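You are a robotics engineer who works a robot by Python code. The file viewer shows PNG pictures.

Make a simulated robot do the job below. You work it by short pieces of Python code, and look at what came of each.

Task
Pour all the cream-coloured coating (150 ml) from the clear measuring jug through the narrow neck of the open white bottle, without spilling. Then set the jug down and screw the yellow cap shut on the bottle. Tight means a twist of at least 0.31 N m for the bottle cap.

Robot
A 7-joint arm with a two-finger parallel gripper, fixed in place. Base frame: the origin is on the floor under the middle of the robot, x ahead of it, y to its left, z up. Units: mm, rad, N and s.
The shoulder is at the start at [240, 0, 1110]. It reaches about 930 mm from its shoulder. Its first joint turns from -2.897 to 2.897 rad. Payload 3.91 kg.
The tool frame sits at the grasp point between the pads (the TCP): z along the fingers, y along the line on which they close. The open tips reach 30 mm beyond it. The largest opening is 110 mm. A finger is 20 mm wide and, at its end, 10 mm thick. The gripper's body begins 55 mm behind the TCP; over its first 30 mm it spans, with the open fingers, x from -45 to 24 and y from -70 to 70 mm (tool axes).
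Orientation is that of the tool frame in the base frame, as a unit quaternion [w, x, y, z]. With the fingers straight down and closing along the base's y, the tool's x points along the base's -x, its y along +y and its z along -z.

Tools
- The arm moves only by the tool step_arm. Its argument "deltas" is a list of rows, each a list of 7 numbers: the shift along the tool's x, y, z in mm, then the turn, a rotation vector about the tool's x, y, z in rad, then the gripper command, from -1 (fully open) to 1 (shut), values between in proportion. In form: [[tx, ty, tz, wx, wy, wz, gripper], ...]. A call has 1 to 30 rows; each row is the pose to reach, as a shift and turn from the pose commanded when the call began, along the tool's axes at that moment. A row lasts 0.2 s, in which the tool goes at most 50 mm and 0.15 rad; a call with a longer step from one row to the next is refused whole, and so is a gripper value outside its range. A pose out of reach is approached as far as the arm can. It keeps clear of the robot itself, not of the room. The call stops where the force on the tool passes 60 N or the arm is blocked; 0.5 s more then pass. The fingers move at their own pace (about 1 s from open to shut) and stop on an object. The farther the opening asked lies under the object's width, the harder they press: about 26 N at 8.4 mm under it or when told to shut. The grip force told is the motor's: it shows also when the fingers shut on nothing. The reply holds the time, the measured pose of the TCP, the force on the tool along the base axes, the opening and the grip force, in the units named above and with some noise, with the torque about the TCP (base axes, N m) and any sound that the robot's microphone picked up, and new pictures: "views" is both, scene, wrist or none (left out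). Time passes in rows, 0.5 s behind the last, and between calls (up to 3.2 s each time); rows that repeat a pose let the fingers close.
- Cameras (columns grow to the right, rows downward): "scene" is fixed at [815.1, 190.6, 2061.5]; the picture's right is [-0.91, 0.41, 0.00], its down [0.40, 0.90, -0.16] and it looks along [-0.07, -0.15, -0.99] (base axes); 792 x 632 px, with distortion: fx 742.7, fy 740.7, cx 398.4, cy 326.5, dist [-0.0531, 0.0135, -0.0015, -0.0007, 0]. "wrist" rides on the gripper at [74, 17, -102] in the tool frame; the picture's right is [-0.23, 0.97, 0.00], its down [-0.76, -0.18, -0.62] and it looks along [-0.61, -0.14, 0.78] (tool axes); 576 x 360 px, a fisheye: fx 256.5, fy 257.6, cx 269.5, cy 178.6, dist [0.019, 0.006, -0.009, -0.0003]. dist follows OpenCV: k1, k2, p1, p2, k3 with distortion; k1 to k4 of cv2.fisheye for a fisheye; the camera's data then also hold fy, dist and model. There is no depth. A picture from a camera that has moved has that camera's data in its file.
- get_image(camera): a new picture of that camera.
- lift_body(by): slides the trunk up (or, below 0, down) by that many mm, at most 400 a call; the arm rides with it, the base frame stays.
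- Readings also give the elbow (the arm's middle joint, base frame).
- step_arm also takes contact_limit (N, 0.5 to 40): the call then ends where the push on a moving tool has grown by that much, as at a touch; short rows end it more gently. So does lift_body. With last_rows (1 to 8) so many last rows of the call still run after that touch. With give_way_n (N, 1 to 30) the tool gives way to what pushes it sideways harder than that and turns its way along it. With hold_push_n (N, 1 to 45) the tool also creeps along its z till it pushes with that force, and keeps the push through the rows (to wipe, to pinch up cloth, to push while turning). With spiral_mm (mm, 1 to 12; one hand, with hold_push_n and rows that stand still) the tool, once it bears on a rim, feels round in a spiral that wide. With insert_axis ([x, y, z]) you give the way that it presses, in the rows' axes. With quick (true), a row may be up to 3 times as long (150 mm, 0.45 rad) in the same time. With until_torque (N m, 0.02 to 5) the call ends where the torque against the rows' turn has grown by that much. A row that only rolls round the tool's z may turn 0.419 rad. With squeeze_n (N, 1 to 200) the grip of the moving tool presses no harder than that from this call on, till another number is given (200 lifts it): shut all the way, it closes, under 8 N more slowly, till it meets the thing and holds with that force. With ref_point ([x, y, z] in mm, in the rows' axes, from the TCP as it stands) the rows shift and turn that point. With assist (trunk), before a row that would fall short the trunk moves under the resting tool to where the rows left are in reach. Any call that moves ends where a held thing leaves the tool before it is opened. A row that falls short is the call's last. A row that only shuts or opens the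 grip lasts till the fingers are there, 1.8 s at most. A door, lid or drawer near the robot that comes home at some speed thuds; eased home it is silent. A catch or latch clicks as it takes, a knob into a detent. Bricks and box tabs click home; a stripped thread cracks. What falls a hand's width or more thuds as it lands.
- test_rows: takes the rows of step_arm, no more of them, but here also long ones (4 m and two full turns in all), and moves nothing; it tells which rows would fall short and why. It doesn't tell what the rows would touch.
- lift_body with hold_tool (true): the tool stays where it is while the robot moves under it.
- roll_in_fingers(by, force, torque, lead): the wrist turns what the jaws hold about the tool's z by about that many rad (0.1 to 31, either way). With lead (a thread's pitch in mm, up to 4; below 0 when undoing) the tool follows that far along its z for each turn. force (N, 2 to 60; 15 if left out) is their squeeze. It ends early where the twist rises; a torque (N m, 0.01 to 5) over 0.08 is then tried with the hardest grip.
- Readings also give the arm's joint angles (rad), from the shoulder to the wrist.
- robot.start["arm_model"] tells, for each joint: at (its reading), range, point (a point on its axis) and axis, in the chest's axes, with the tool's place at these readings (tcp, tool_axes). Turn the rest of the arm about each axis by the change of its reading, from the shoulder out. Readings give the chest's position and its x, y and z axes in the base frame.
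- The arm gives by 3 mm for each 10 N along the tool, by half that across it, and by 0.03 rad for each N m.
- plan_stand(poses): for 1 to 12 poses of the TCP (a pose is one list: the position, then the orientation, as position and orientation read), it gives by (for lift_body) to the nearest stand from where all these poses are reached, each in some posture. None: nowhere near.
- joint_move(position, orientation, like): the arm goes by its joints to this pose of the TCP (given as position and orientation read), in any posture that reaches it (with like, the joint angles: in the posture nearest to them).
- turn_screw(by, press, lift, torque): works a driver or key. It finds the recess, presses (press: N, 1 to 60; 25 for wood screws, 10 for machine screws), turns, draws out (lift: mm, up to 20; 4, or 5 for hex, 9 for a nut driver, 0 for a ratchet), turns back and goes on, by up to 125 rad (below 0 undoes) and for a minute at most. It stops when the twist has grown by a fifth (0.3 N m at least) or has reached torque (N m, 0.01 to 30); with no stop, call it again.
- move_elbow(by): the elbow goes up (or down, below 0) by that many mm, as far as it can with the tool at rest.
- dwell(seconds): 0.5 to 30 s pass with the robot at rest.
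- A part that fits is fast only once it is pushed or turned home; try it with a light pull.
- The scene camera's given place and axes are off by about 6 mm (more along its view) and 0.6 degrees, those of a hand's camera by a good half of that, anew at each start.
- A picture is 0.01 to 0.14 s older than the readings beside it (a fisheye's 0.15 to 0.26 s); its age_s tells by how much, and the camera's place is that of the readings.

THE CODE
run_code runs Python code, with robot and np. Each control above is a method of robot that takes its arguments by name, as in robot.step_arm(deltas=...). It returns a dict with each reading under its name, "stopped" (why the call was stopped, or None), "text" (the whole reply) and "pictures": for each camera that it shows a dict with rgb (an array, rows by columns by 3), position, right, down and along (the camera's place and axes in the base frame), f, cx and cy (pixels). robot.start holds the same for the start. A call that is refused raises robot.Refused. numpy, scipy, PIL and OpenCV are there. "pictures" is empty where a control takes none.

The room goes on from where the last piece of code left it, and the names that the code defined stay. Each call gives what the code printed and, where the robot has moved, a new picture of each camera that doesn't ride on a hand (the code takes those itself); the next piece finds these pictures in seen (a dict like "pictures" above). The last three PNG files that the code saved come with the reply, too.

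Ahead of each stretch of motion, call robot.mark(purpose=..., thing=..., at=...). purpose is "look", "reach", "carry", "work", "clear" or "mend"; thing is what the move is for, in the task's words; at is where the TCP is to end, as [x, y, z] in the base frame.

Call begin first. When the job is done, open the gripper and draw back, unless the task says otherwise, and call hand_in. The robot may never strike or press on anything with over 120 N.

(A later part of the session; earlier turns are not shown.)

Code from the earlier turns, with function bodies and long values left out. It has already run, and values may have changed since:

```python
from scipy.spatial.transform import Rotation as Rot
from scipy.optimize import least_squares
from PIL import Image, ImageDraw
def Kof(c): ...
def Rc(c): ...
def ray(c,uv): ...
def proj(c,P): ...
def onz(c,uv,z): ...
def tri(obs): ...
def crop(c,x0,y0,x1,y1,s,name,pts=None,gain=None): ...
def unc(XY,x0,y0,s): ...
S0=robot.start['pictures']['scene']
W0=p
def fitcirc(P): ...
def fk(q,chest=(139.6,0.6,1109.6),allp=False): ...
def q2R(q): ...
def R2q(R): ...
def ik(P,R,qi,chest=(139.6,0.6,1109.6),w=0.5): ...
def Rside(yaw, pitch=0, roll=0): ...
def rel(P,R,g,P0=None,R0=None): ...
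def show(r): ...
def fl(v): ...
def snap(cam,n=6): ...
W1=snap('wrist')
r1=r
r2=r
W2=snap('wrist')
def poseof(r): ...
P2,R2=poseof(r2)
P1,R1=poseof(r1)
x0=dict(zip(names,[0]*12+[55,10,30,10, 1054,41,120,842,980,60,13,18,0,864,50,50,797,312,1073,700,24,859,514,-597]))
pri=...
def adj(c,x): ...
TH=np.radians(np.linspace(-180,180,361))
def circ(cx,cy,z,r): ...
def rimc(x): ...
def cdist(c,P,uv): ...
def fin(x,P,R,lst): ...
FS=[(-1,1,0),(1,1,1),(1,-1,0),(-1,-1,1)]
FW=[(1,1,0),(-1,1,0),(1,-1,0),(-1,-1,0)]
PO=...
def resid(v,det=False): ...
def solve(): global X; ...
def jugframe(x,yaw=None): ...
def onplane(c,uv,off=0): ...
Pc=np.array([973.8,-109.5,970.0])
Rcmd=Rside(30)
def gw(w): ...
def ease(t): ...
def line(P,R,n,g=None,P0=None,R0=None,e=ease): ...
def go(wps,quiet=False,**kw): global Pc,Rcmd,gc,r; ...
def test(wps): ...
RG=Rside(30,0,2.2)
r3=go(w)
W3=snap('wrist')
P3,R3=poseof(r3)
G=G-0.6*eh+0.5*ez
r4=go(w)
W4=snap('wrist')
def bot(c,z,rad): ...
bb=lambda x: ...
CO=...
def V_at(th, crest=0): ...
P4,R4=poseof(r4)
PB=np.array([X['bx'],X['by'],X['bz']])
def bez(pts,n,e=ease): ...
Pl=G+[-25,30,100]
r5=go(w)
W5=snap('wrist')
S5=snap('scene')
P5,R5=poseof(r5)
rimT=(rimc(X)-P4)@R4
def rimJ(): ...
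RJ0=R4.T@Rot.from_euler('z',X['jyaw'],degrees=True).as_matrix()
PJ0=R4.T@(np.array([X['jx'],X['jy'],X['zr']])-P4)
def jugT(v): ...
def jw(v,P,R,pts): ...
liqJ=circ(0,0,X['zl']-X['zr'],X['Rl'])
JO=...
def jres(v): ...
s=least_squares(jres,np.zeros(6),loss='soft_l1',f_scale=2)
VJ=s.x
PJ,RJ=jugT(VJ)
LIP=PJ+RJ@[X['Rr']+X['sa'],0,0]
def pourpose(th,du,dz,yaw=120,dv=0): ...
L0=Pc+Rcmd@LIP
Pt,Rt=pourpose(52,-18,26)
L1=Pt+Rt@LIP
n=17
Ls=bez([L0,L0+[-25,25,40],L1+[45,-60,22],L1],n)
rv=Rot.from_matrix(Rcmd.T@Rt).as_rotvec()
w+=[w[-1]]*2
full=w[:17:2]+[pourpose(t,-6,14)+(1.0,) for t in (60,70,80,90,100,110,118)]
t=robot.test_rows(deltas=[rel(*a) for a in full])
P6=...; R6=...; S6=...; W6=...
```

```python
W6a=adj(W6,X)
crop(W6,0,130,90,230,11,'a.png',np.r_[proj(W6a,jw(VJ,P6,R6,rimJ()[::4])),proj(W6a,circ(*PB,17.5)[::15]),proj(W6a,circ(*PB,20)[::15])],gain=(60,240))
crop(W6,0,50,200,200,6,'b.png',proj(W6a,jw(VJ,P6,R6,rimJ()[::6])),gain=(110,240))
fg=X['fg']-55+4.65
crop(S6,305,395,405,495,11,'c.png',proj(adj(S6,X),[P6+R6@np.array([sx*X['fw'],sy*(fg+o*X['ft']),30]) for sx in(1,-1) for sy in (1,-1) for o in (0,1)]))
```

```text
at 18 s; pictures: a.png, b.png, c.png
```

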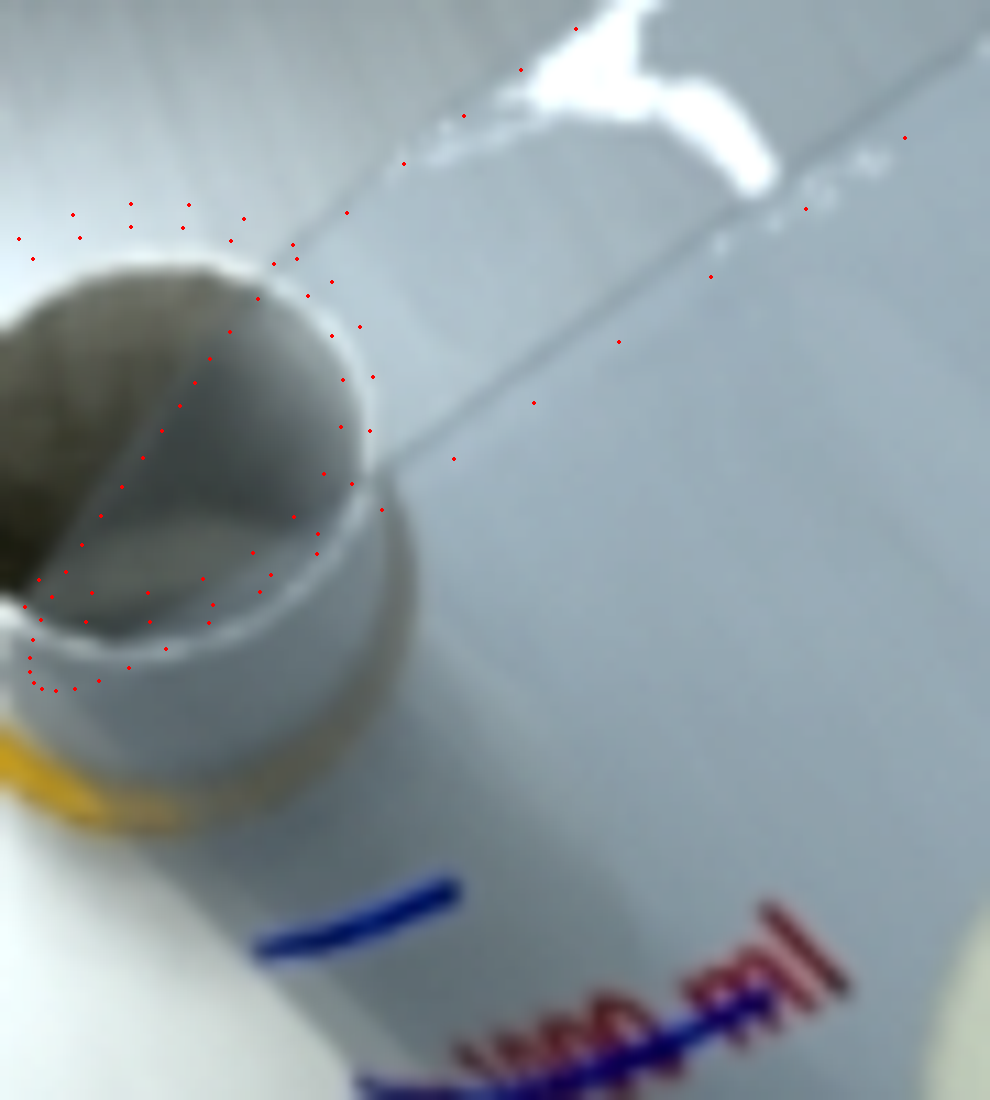

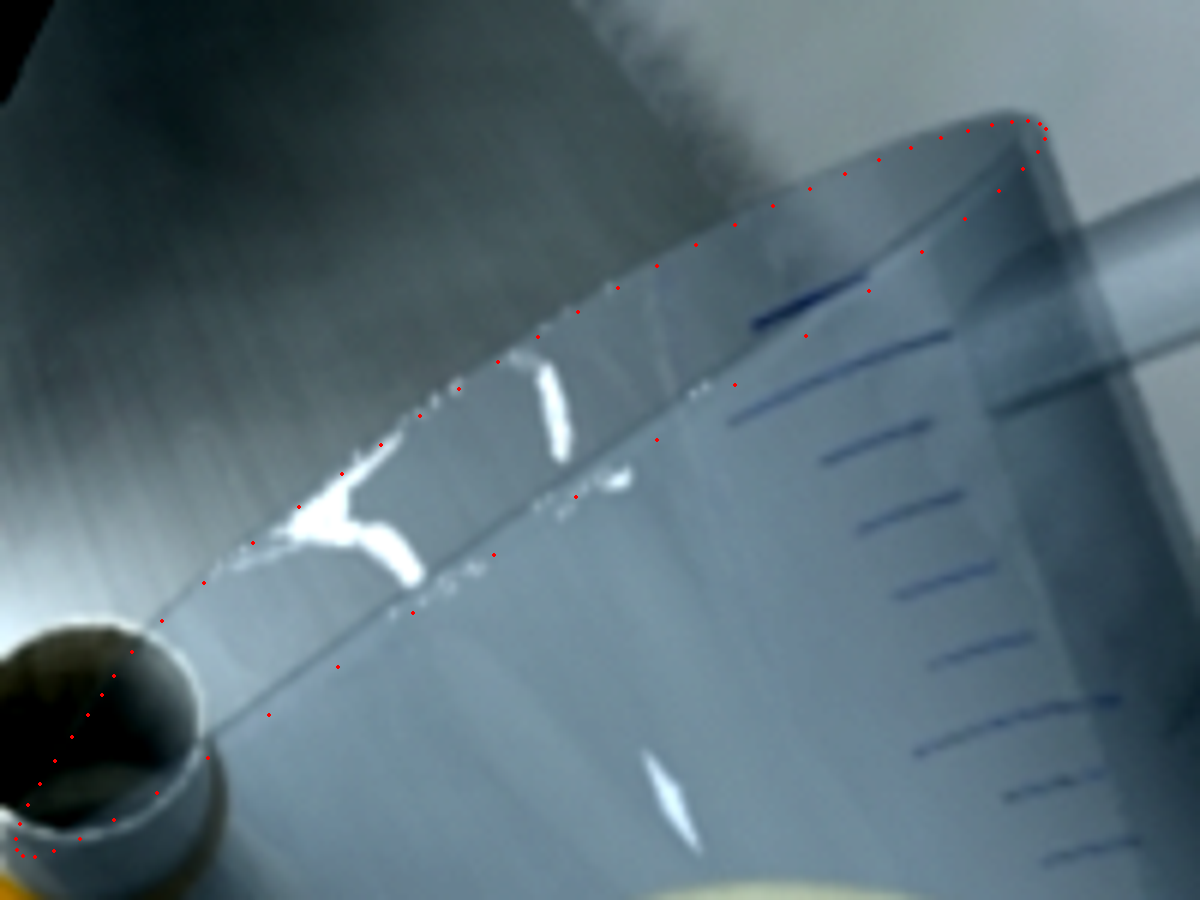

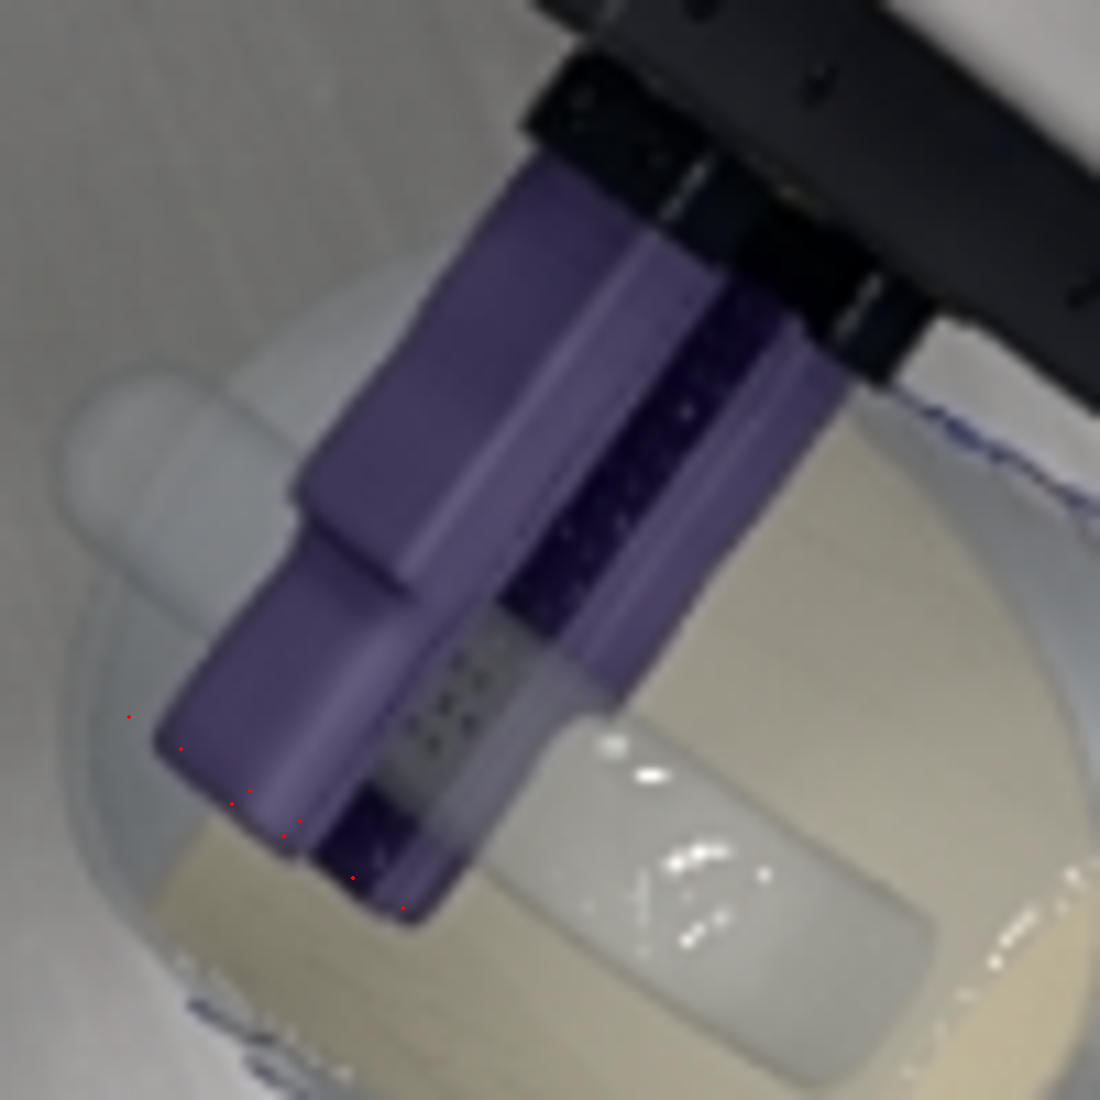

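```python
new={'Rm':19,**{f'h{i}':VJ[i] for i in range(6)},**{f'k{i}':0 for i in range(6)}}
for st in '012356':
    for i in range(6): new[f'n{st}{i}']=0; pri[f'n{st}{i}']=(0,.6 if i<3 else .12)
for i in range(6): pri[f'k{i}']=(0,.5 if i<3 else .6); pri[f'h{i}']=(0,3)
x0.update(X); x0.update(new); names=list(x0.keys())
WST={id(W0):'0',id(W1):'1',id(W2):'2',id(W3):'3',id(W5):'5',id(W6):'6'}
POSE={'0':poseof(robot.start),'1':(P1,R1),'2':(P2,R2),'3':(P3,R3),'5':(P5,R5),'6':(P6,R6)}
WW={'0':W0,'1':W1,'2':W2,'3':W3,'5':W5,'6':W6}
# nominal mount
MP=np.mean([POSE[k][1].T@(WW[k]['position']-POSE[k][0]) for k in POSE],0); MR=Rot.from_matrix([POSE[k][1].T@Rc(WW[k]) for k in POSE]).mean().as_matrix(); print(MP)
def toolof(c):
    R=Rc(c)@MR.T; return c['position']-R@MP,R
def tp(st,x):
    P,R=toolof(WW[st]); return P+np.array([x[f'n{st}{i}'] for i in range(3)]),Rot.from_rotvec(np.radians([x[f'n{st}{i}'] for i in range(3,6)])).as_matrix()@R
def adj(c,x):
    k='w' if c['model']=='fisheye' else 's'
    R=Rc(c); P=c['position']; d=dict(c)
    if id(c) in WST:
        Pt_,Rt_=tp(WST[id(c)],x); P=Pt_+Rt_@MP; R=Rt_@MR
    d['position']=P+R@np.array([x[k+'tx'],x[k+'ty'],x[k+'tz']])
    d['right'],d['down'],d['along']=(R@Rot.from_rotvec(np.radians([x[k+'rx'],x[k+'ry'],x[k+'rz']])).as_matrix()).T
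    return d
def hv(x,st): return np.array([x[f'h{i}']+(x[f'k{i}'] if st=='6' else 0) for i in range(6)])
def rimJx(x):
    g=np.exp(-(np.degrees(TH)/x['sw'])**2); r=x['Rr']+x['sa']*g
    return np.c_[r*np.cos(TH),r*np.sin(TH),-x['sd']*g]
def rimH(st,dz=0): return lambda x: jw(hv(x,st),*tp(st,x),rimJx(x)+[0,0,dz])
def liqH(st): return lambda x: jw(hv(x,st),*tp(st,x),circ(0,0,x['zl']-x['zr'],x['Rl']))
PO[0]=PO[0][:2]+(lambda x:fin(x,*tp('1',x),FS),)+PO[0][3:]
PO[1]=PO[1][:2]+(lambda x:fin(x,*tp('2',x),FS),)+PO[1][3:]
PO[2]=PO[2][:2]+(lambda x:fin(x,*tp('2',x),FW),)+PO[2][3:]
PO+=[('finS6',S6,lambda x:fin({**x,'fg':x['fg']-55+4.65},*tp('6',x),[(-1,1,1),(1,-1,1)]),unc([(153,745),(415,927)],305,395,11),.7)]
mo=lambda x:circ(x['bx'],x['by'],x['bz'],x['Rm'])
a8=np.radians(np.arange(0,360,45))
CO+=[('mW6',W6,mo,unc([(30,305),(100,268),(180,258),(250,275),(320,320),(362,390),(370,460),(345,540),(290,600),(220,642),(150,657),(80,645),(10,608)],0,130,11),.7),
 ('mS0',S0,mo,unc(np.c_[524+116*np.cos(a8),540+116*np.sin(a8)],385,460,8),.6),
 ('rimW6',W6,rimH('6',.7),np.r_[unc([(1010,110),(900,142),(770,198),(610,287),(435,400),(215,572),(150,628),(960,192),(740,355),(530,505),(400,597),(220,732)],0,50,6),unc([(200,345),(110,490),(35,590)],0,130,11)],1.0),
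 ('rimS6',S6,rimH('6',.7),unc([(620,295),(540,315),(470,360),(400,420),(310,550),(255,690),(250,780),(380,910),(470,893),(550,850),(620,800),(700,745),(730,700),(748,600),(772,510),(778,420),(760,350)],340,420,7),.6),
 ('rimW5',W5,rimH('5'),JO[0][4],1.2),('rimS5',S5,rimH('5'),JO[1][4],.5),('liqS5',S5,liqH('5'),JO[2][4],.7),('liqW5',W5,liqH('5'),JO[3][4],1.5)]
solve()
PB=np.array([X['bx'],X['by'],X['bz']])
VJ=hv(X,'6'); PJ,RJ=jugT(VJ); LIP=PJ+RJ@[X['Rr']+X['sa'],0,0]
P6t,R6t=tp('6',X); L=P6t+R6t@LIP; ud=np.array([-.5,.866,0]); vd=np.array([-.866,-.5,0])
print('LIP',LIP,'PB',PB,'lip rel',(L-PB)@ud,(L-PB)@vd,(L-PB)[2],'tool true - cmd',P6t-Pc,np.degrees(Rot.from_matrix(R6t@Rcmd.T).as_rotvec()))
print('jug axis',R6t@RJ[:,2],np.degrees(np.arccos((R6t@RJ[:,2])[2])),'side',R6t@RJ[:,1])
```

```text
[  74.497   16.996 -101.915]
wtx=-1.04±0.5, wty=1.26±0.5, wtz=1.72±0.8, wrx=-0.14±0.1, wry=0.09±0.1, wrz=-0.26±0.1, stx=-3.29±2.0, sty=0.52±2.1, stz=7.46±2.6, srx=0.27±0.1, sry=0.03±0.1, srz=-0.29±0.1, fg=55.89±0.3, fw=9.58±0.2, fz=29.98±0.6, ft=8.74±0.5, jx=1049.53±0.8, jy=38.95±0.6, jyaw=119.02±0.8, zt=852.03±1.3, zr=995.07±0.5, Rr=58.88±0.2, sa=12.47±0.4, sw=16.24±0.9, sd=0.17±0.5, zl=874.86±0.7, Rl=49.73±0.2, Rb=50.83±1.0, bx=795.30±1.0, by=305.42±1.1, bz=1077.94±1.2, cx=700.55±1.1, cy=19.60±1.1, cz=864.29±2.8, tx=514.00±200.0, ty=-597.00±200.0, Rbb=42.38±0.9, Rm=18.33±0.2, h0=-0.19±0.4, h1=0.29±0.6, h2=-1.65±0.8, h3=1.23±0.8, h4=-0.28±0.2, h5=0.00±0.2, k0=-0.34±0.3, k1=-0.42±0.5, k2=-0.12±0.4, k3=-0.09±0.6, k4=0.22±0.2, k5=-0.47±0.3, n00=0.14±0.6, n01=-0.14±0.6, n02=-0.00±0.6, n03=-0.02±0.1, n04=-0.02±0.1, n05=-0.07±0.1, n10=0.02±0.5, n11=0.03±0.5, n12=-0.39±0.5, n13=-0.10±0.1, n14=-0.05±0.1, n15=0.02±0.1, n20=-0.19±0.4, n21=0.06±0.5, n22=-0.18±0.4, n23=-0.02±0.1, n24=-0.04±0.1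, n25=0.03±0.1, n30=-0.08±0.5, n31=-0.09±0.5, n32=0.43±0.5, n33=-0.03±0.1, n34=0.02±0.1, n35=0.01±0.1, n50=0.32±0.5, n51=-0.36±0.5, n52=0.14±0.6, n53=0.02±0.1, n54=0.01±0.1, n55=-0.00±0.1, n60=-0.26±0.5, n61=0.57±0.6, n62=0.05±0.6, n63=0.04±0.1, n64=-0.03±0.1, n65=-0.00±0.1
finS1 [ 0.4 -0.3 -0.3 -0.1  0.3 -0.4 -0.3 -0.2]
finS2 [ 0.3 -0.1 -0.4  0.1  0.3  0.2 -0.   0.2]
finW [-0.4 -0.   0.   0.5  0.4 -0.1  0.2  0. ]
mS [ 0.3 -0. ]
mW [-0.7  0.4]
cS [0. 0.]
cW [-0.  0.]
finS6 [-0.5 -0.2  0.2  0.6]
rimW2 [-0.3  0.  -0.6 -0.5  0.4 -0.  -0.2 -0.2  0.9  0.5 -0.2 -0.4 -2.   0.1  0.2  0.4  0. ]
rimW1 [-0.1  0.9 -0.  -0.5 -0.7  0.6  2.1  1.  -0.9 -0.7 -1.  -0.9 -0.2]
rimS [-0.4 -0.1 -0.4  0.  -0.1  0.3  0.  -0.4 -0.8  0.3 -0.4  0.3 -0.3  0.4  0.1  0.4 -0.2 -0.1  0.3 -0.2 -0.2 -0.5]
liqW2 [-0.8 -0.4  0.1  0.6  0.5 -0.6  0.9  0.2 -0.6 -0.2  0.2  0.1  0.2]
liqW1 [-0.   0.5  0.2 -0.1 -0.7 -1.7]
liqS [ 0.1  0.3 -0.6 -0.4  0.4  1.   0.1  0.  -0.6  0.6]
baseW2 [-0.3  0.4  0.8  0.2 -0.5 -0.7  0.1]
bbW1 [-0.   0.3 -0.  -0.1 -0.2]
bbW2 [-0.2 -0.  -0.1 -0.1 -0. ]
bbW0 [ 0.   0.1  0.  -0.1]
rimW3 [-0.2  0.5  0.6 -0.2 -0.3  0.5  1.2  0.1 -0.9  0.5 -1.1]
liqW3 [-0.1  0.   0.4  0.4  0.5]
mW6 [-0.   0.4  0.4 -0.1 -0.3 -0.6 -0.5 -0.1 -0.1  0.4  0.5 -0.2 -0.5]
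mS0 [ 0.1 -0.2 -0.2  0.3  0.6  0.2 -0.1  0.1]
rimW6 [-0.2 -0.4 -0.3 -0.7 -0.6 -0.7 -0.2 -0.6 -0.1  0.1 -0.1  0.3  0.5 -0.6  0.1]
rimS6 [-0.5  0.7  0.2  0.6 -0.6 -0.2 -0.4  0.2  0.8  1.1  0.3  0.1  0.1 -0.8 -0.   0.1  0.9]
rimW5 [ 0.3  0.1 -0.1  0.1  0.3  0.3 -0.2  0.3 -0.2  0.2  0.2 -0.4 -0.5  1.8]
rimS5 [-0.6  0.9 -0.4  0.4  0.1 -0.   1.7  0.1 -0.4 -0.4 -0.1  0.  -0.2  0.8 -0.3]
liqS5 [ 0.2 -0.3 -0.1  0.3 -0.2 -0.4 -0.4  0.1]
liqW5 [-0.1  0.  -0.6 -0.5]
pri [-0.4  0.5  0.5 -0.5  0.3 -0.9 -0.8  0.1  1.1  0.6  0.1 -0.7  0.8 -1.  -0.  -1.3  0.1 -0.1  0.2 -0.2 -0.  -0.2 -0.2 -0.6  0.   0.  -0.7 -0.8 -0.4  0.1 -0.3
  0.1 -0.3 -0.2 -0.4  0.2 -0.1 -0.2  0.7 -0.2  0.1  0.1  0.5 -0.6  0.2  0.2  0.1 -0.  -0.4  0.9  0.1  0.3 -0.3 -0.  -0.7 -0.1 -0.8  0.1 -0.2 -0.6 -0.2  0.4
  0.4 -0.1 -0.8  0. ]
LIP [  47.497 -167.958    8.428] PB [ 795.303  305.421 1077.944] lip rel -14.810737298503946 -1.4328399686293647 27.51294886505343 tool true - cmd [ 0.372  0.702 -0.165] [ 0.212 -0.05  -0.032]
jug axis [-0.4    0.68   0.615] 52.06966521902234 side [-0.863 -0.506 -0.001]
at 18 s; pictures: none, as the robot has not moved
```

```python
OFF=np.array([0.3,0.4,-0.1])  # true tool minus commanded
def pp(th,du,dz,dv=0):
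    P,R=pourpose(th,du,dz,dv=dv); return (P-OFF,R,1.0)
w=[]
ths=[52.8,54.6,56.8,59,60.9,62.3,63.2,63.8]+list(np.linspace(64.1,68.5,22))
for k,th in enumerate(ths):
    e=ease(min(1,(k+1)/8))
    w.append(pp(th,-14.8+(14.8-5)*e,27.5+(13.5-27.5)*e-max(0,th-64)*0.25,-1.4*(1-e)))
robot.mark(purpose='work',thing='pour the coating from the jug into the bottle neck',at=fl(pp(112,-3,11)[0]))
r7=go(w,views='both')
def lookp(r,tag='',W=None,S=None):
    W=r['pictures']['wrist'] if W is None else W;S=r['pictures']['scene'] if S is None else S
    crop(W,0,100,200,280,6,f'a{tag}.png',gain=(40,240))
    crop(S,380,460,500,570,9,f'c{tag}.png')
lookp(r7)
```

```text
time_s: 24.1
position: [847.4, 198.6, 1224.6]
orientation: [0.217, 0.476, 0.523, 0.673]
force: [-0.3, 0.4, -2.0]
wrist_torque: [-0.05, 0.01, -0.02]
opening: 9.2
grasp_force: 26.5
joint angles: [-1.098, 1.613, 1.042, 1.862, -0.318, -1.377, 0.929]
elbow: [431.7, 305.8, 1052.5]
joints allow a turn about the tool's z of: [1.396, -6.283]
trunk travel left (down, up): [-530.0, 152.0]
chest position: [140.8, -0.6, 1015.7]
chest axes: [[1.0, 0.0, -0.0002], [0.0, 1.0, -0.0001], [0.0002, 0.0001, 1.0]]
err [ 0.6 -1.2  0.3] [-0.29 -0.17  0.29] stopped None
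at 25 s; pictures: scene, a.png, c.png
```

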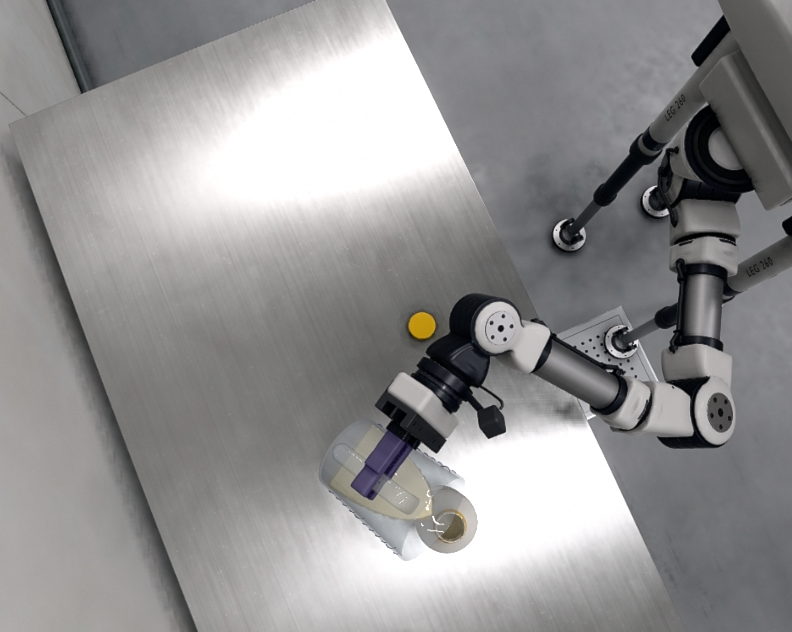

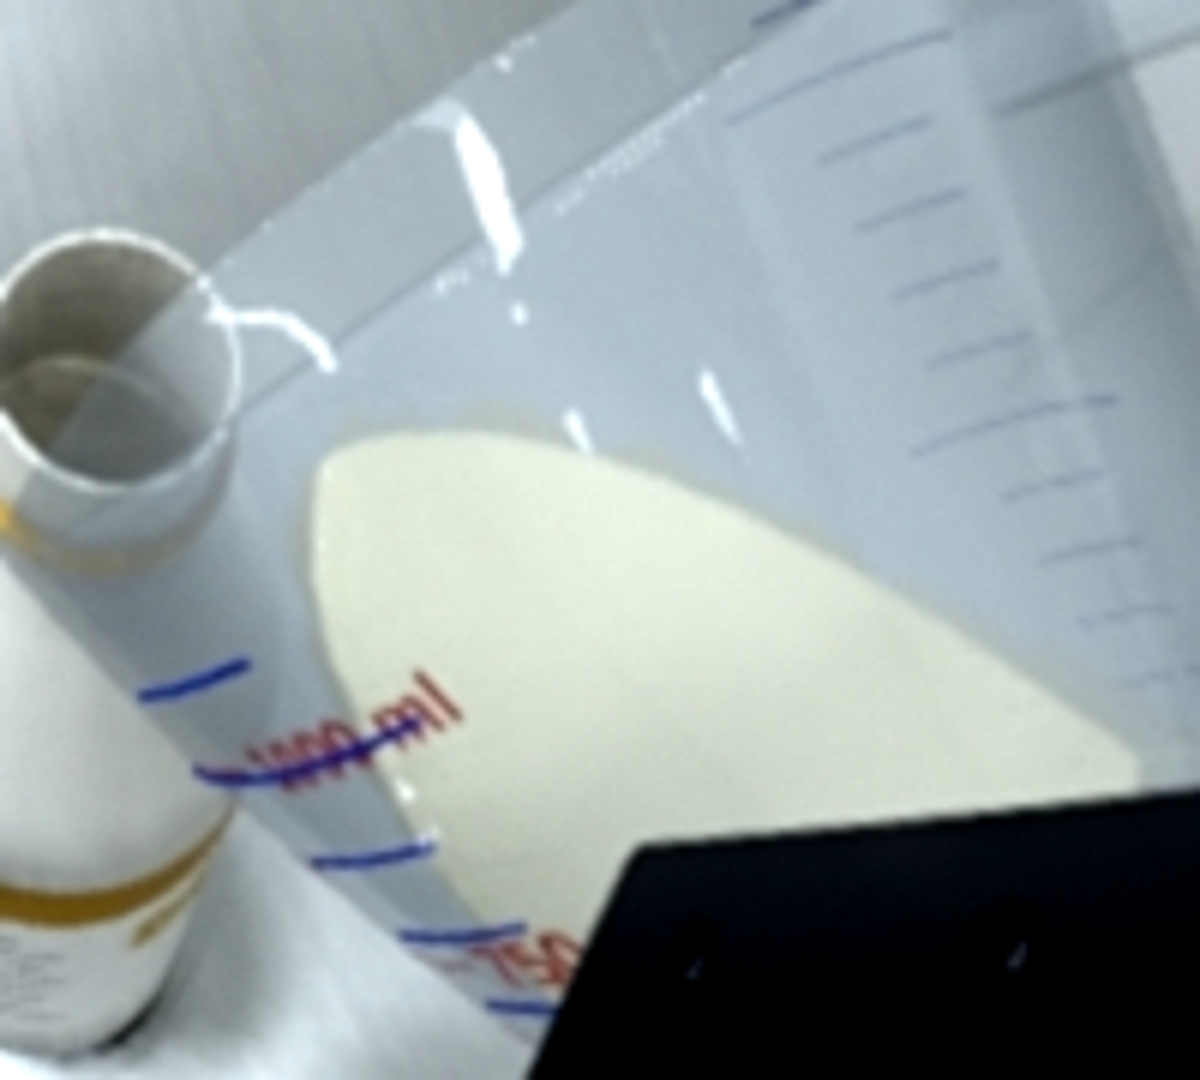

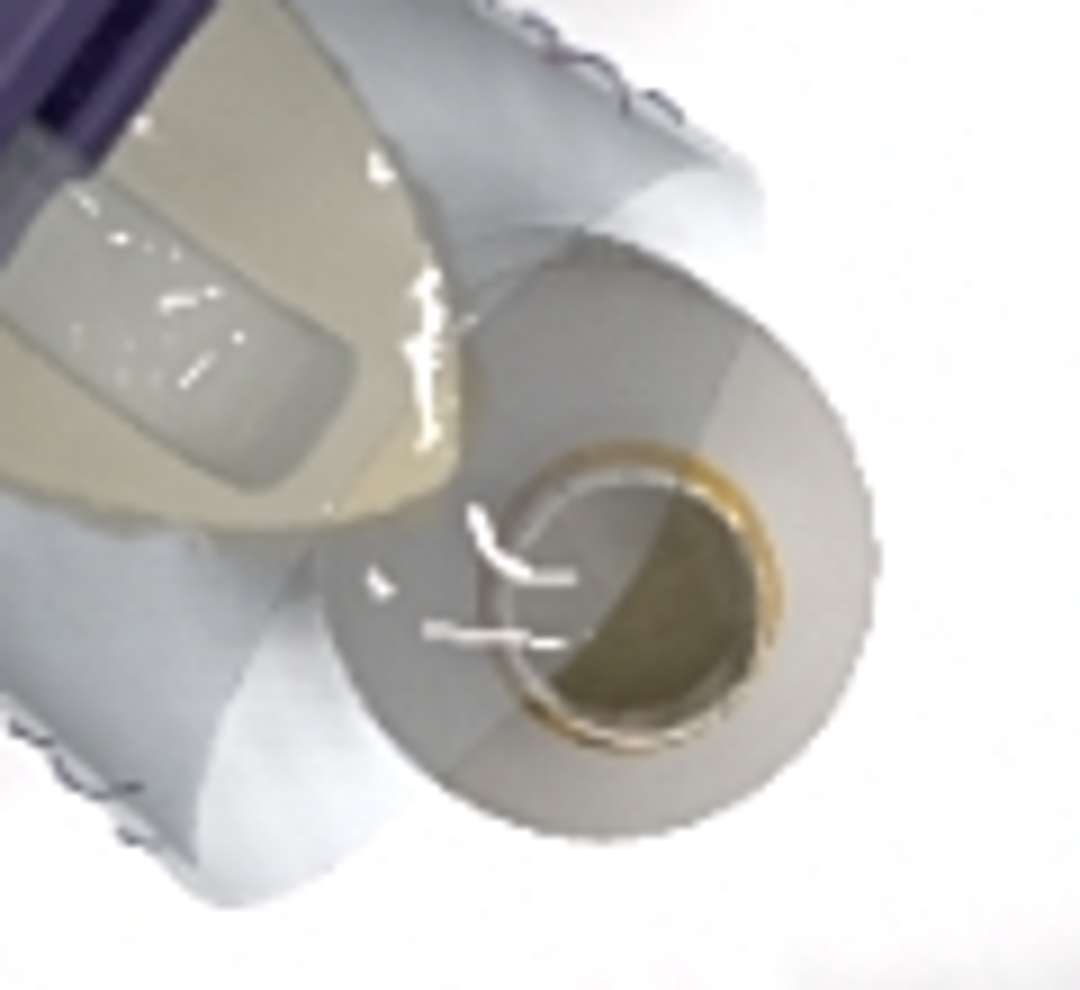

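```python
W7=snap('wrist');S7=snap('scene'); P7,R7=toolof(W7)
W7a=adj(W7,X);S7a=adj(S7,X)
L=P7+R7@LIP; print('lip rel',(L-PB)@ud,(L-PB)@vd,(L-PB)[2],'tilt',np.degrees(np.arccos((R7@RJ[:,2])[2])))
T,e=tri([(S7a,unc((447,487),380,460,9)),(W7a,unc((327,456),0,100,6))]); print('tip rel lip',(T-L)@ud,(T-L)@vd,(T-L)[2],e)
crop(S7,310,400,500,575,6,'c.png',np.r_[proj(S7a,jw(VJ,P7,R7,rimJx(X)[::6])),proj(S7a,jw(VJ,P7,R7,circ(0,0,-140,48.5)[::8]))])
crop(W7,0,100,240,280,5,'a.png',np.r_[proj(W7a,jw(VJ,P7,R7,rimJx(X)[::6])),proj(W7a,circ(*PB,18.3)[::15])],gain=(40,240))
```

```text
lip rel -6.229554185365233 0.6140863401316854 13.577841364804499 tilt 68.13863055377966
tip rel lip -27.285454025055213 -2.26502411204231 0.7765131775290683 [np.float64(0.7086847351194152), np.float64(0.708684735119344)]
at 25 s; pictures: c.png, a.png
```

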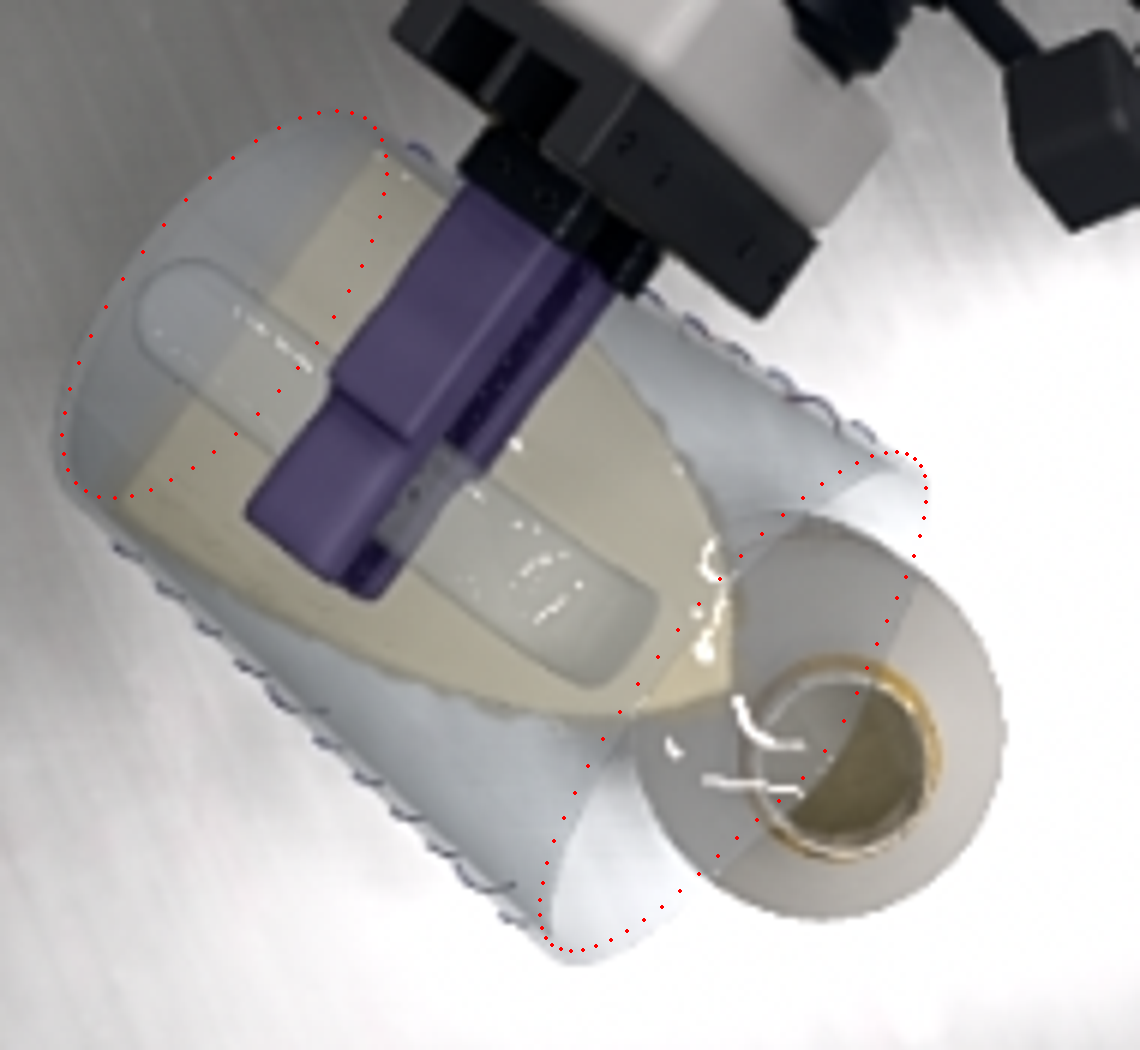

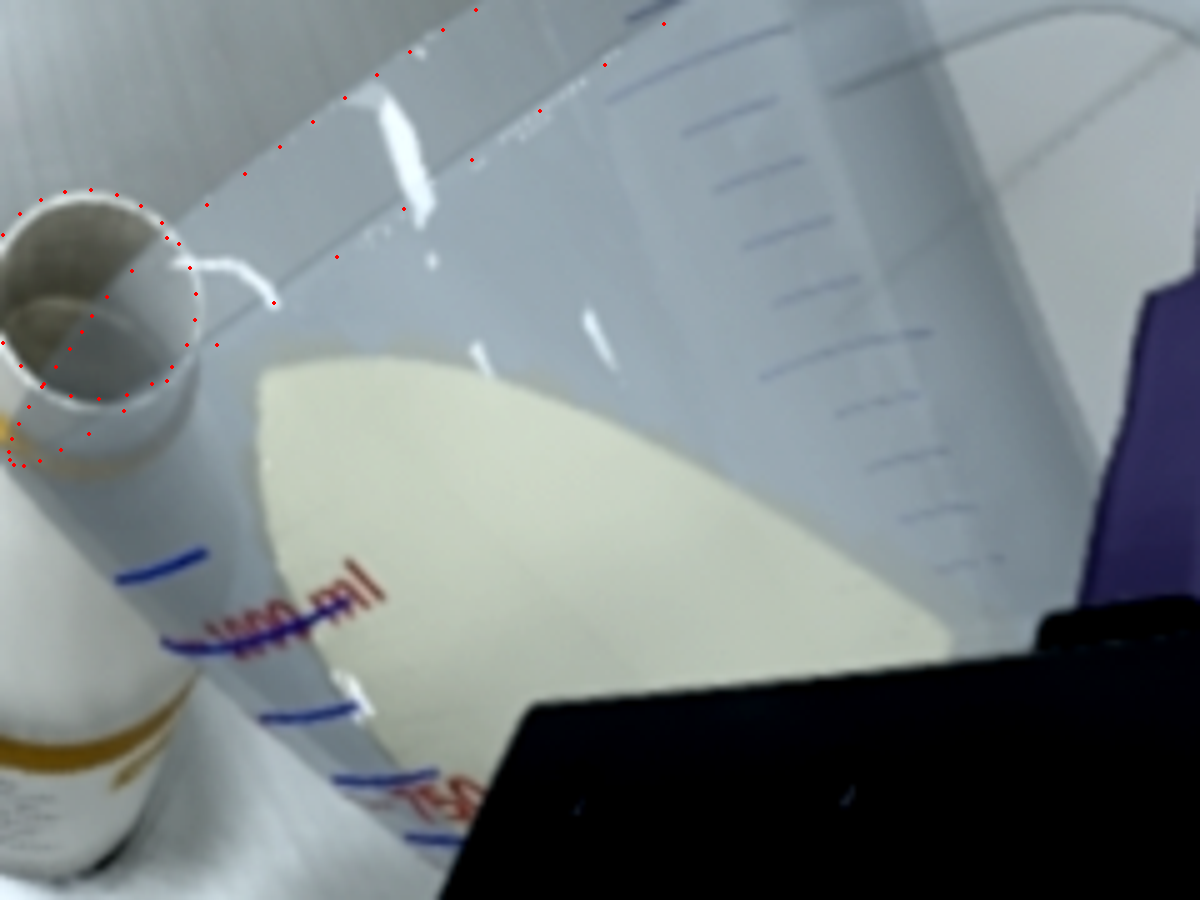

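```python
def dzf(th): return float(np.interp(th,[68.5,85,120],[12.0,9,9]))
w=[pp(th,-5,dzf(th)) for th in np.linspace(68.5,75,31)[1:]]
r8=go(w,views='both')
lookp(r8)
```

```text
time_s: 31.1
position: [839.3, 213.0, 1233.7]
orientation: [0.255, 0.446, 0.552, 0.657]
force: [-0.2, 0.4, -2.5]
wrist_torque: [-0.04, 0.06, -0.01]
opening: 9.2
grasp_force: 26.6
joint angles: [-1.101, 1.583, 0.983, 1.857, -0.328, -1.379, 0.88]
elbow: [430.4, 304.8, 1038.9]
joints allow a turn about the tool's z of: [1.396, -6.283]
trunk travel left (down, up): [-530.0, 152.0]
chest position: [140.8, -0.7, 1015.7]
chest axes: [[1.0, 0.0, -0.0003], [0.0, 1.0, -0.0001], [0.0003, 0.0001, 1.0]]
err [ 0.4 -0.5 -0.8] [ 0.11 -0.27  0.08] stopped None
at 32 s; pictures: scene, a.png, c.png
```

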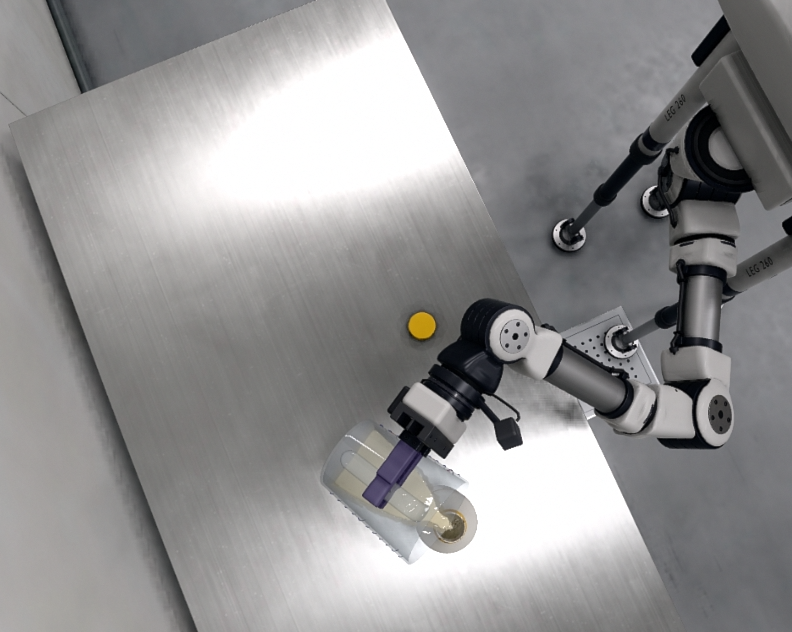

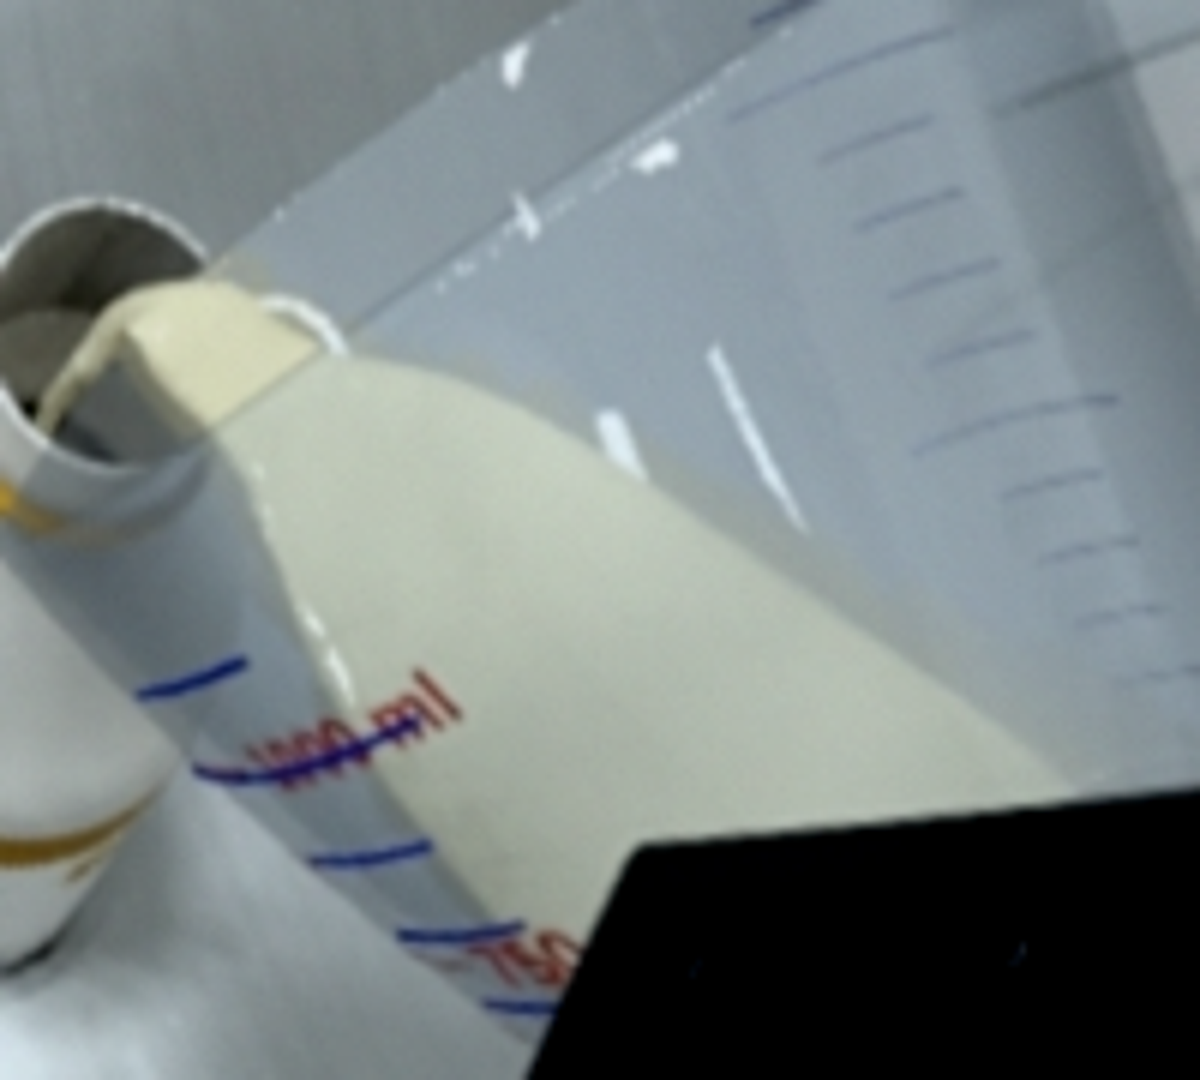

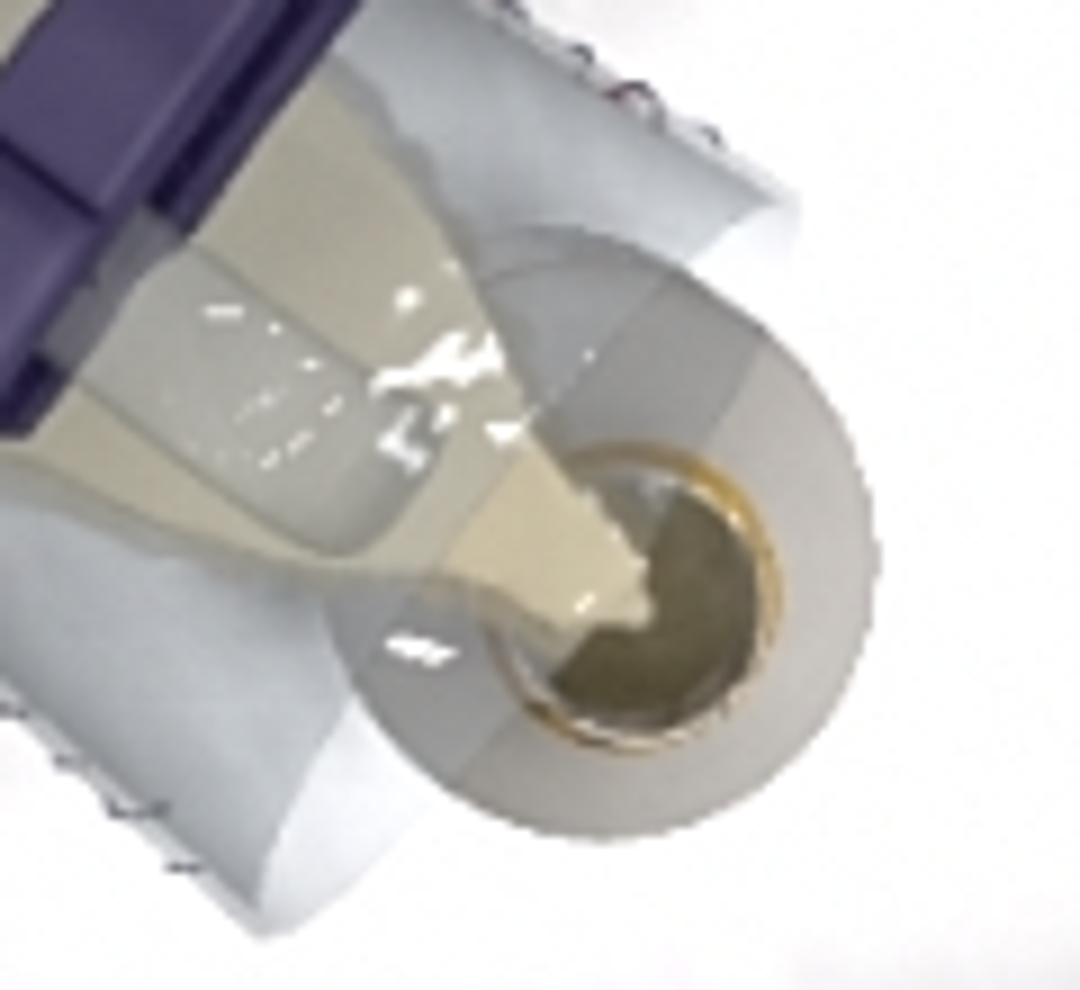

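```python
w=[pp(th,-5,dzf(th)) for th in np.linspace(75,82,31)[1:]]
r9=go(w,views='both',quiet=True)
if r9['stopped'] is None:
    t=np.linspace(0,1,31)[1:]
    w=[pp(th,-5,dzf(th)) for th in 82+8*t+4*t*t]
    r10=go(w,views='both')
    def pair(r):
        a=Image.fromarray(r['pictures']['wrist']['rgb'][100:240,0:160]).resize((800,700),Image.BICUBIC)
        b=Image.fromarray(r['pictures']['scene']['rgb'][430:570,340:500]).resize((800,700),Image.BICUBIC)
        im=Image.new('RGB',(1600,700));im.paste(a,(0,0));im.paste(b,(800,0));return im
    pair(r9).save('a.png');pair(r10).save('b.png')
```

```text
err [-0.   1.2  0.3] [-0.17 -0.02  0.01] stopped None
time_s: 49.2
position: [813.3, 260.6, 1256.6]
orientation: [0.359, 0.347, 0.618, 0.608]
force: [-0.1, 0.7, -0.9]
wrist_torque: [0.04, 0.06, 0.02]
opening: 9.1
grasp_force: 26.0
joint angles: [-1.124, 1.506, 0.831, 1.848, -0.356, -1.363, 0.728]
elbow: [417.8, 314.3, 1011.8]
joints allow a turn about the tool's z of: [1.571, -5.934]
trunk travel left (down, up): [-530.0, 152.0]
chest position: [139.5, -0.1, 1013.1]
chest axes: [[1.0, 0.0, -0.0002], [0.0, 1.0, 0.0], [0.0002, 0.0, 1.0]]
err [0.8 1.5 0.5] [-0.01  0.13  0.11] stopped None
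at 50 s; pictures: scene, a.png, b.png
```

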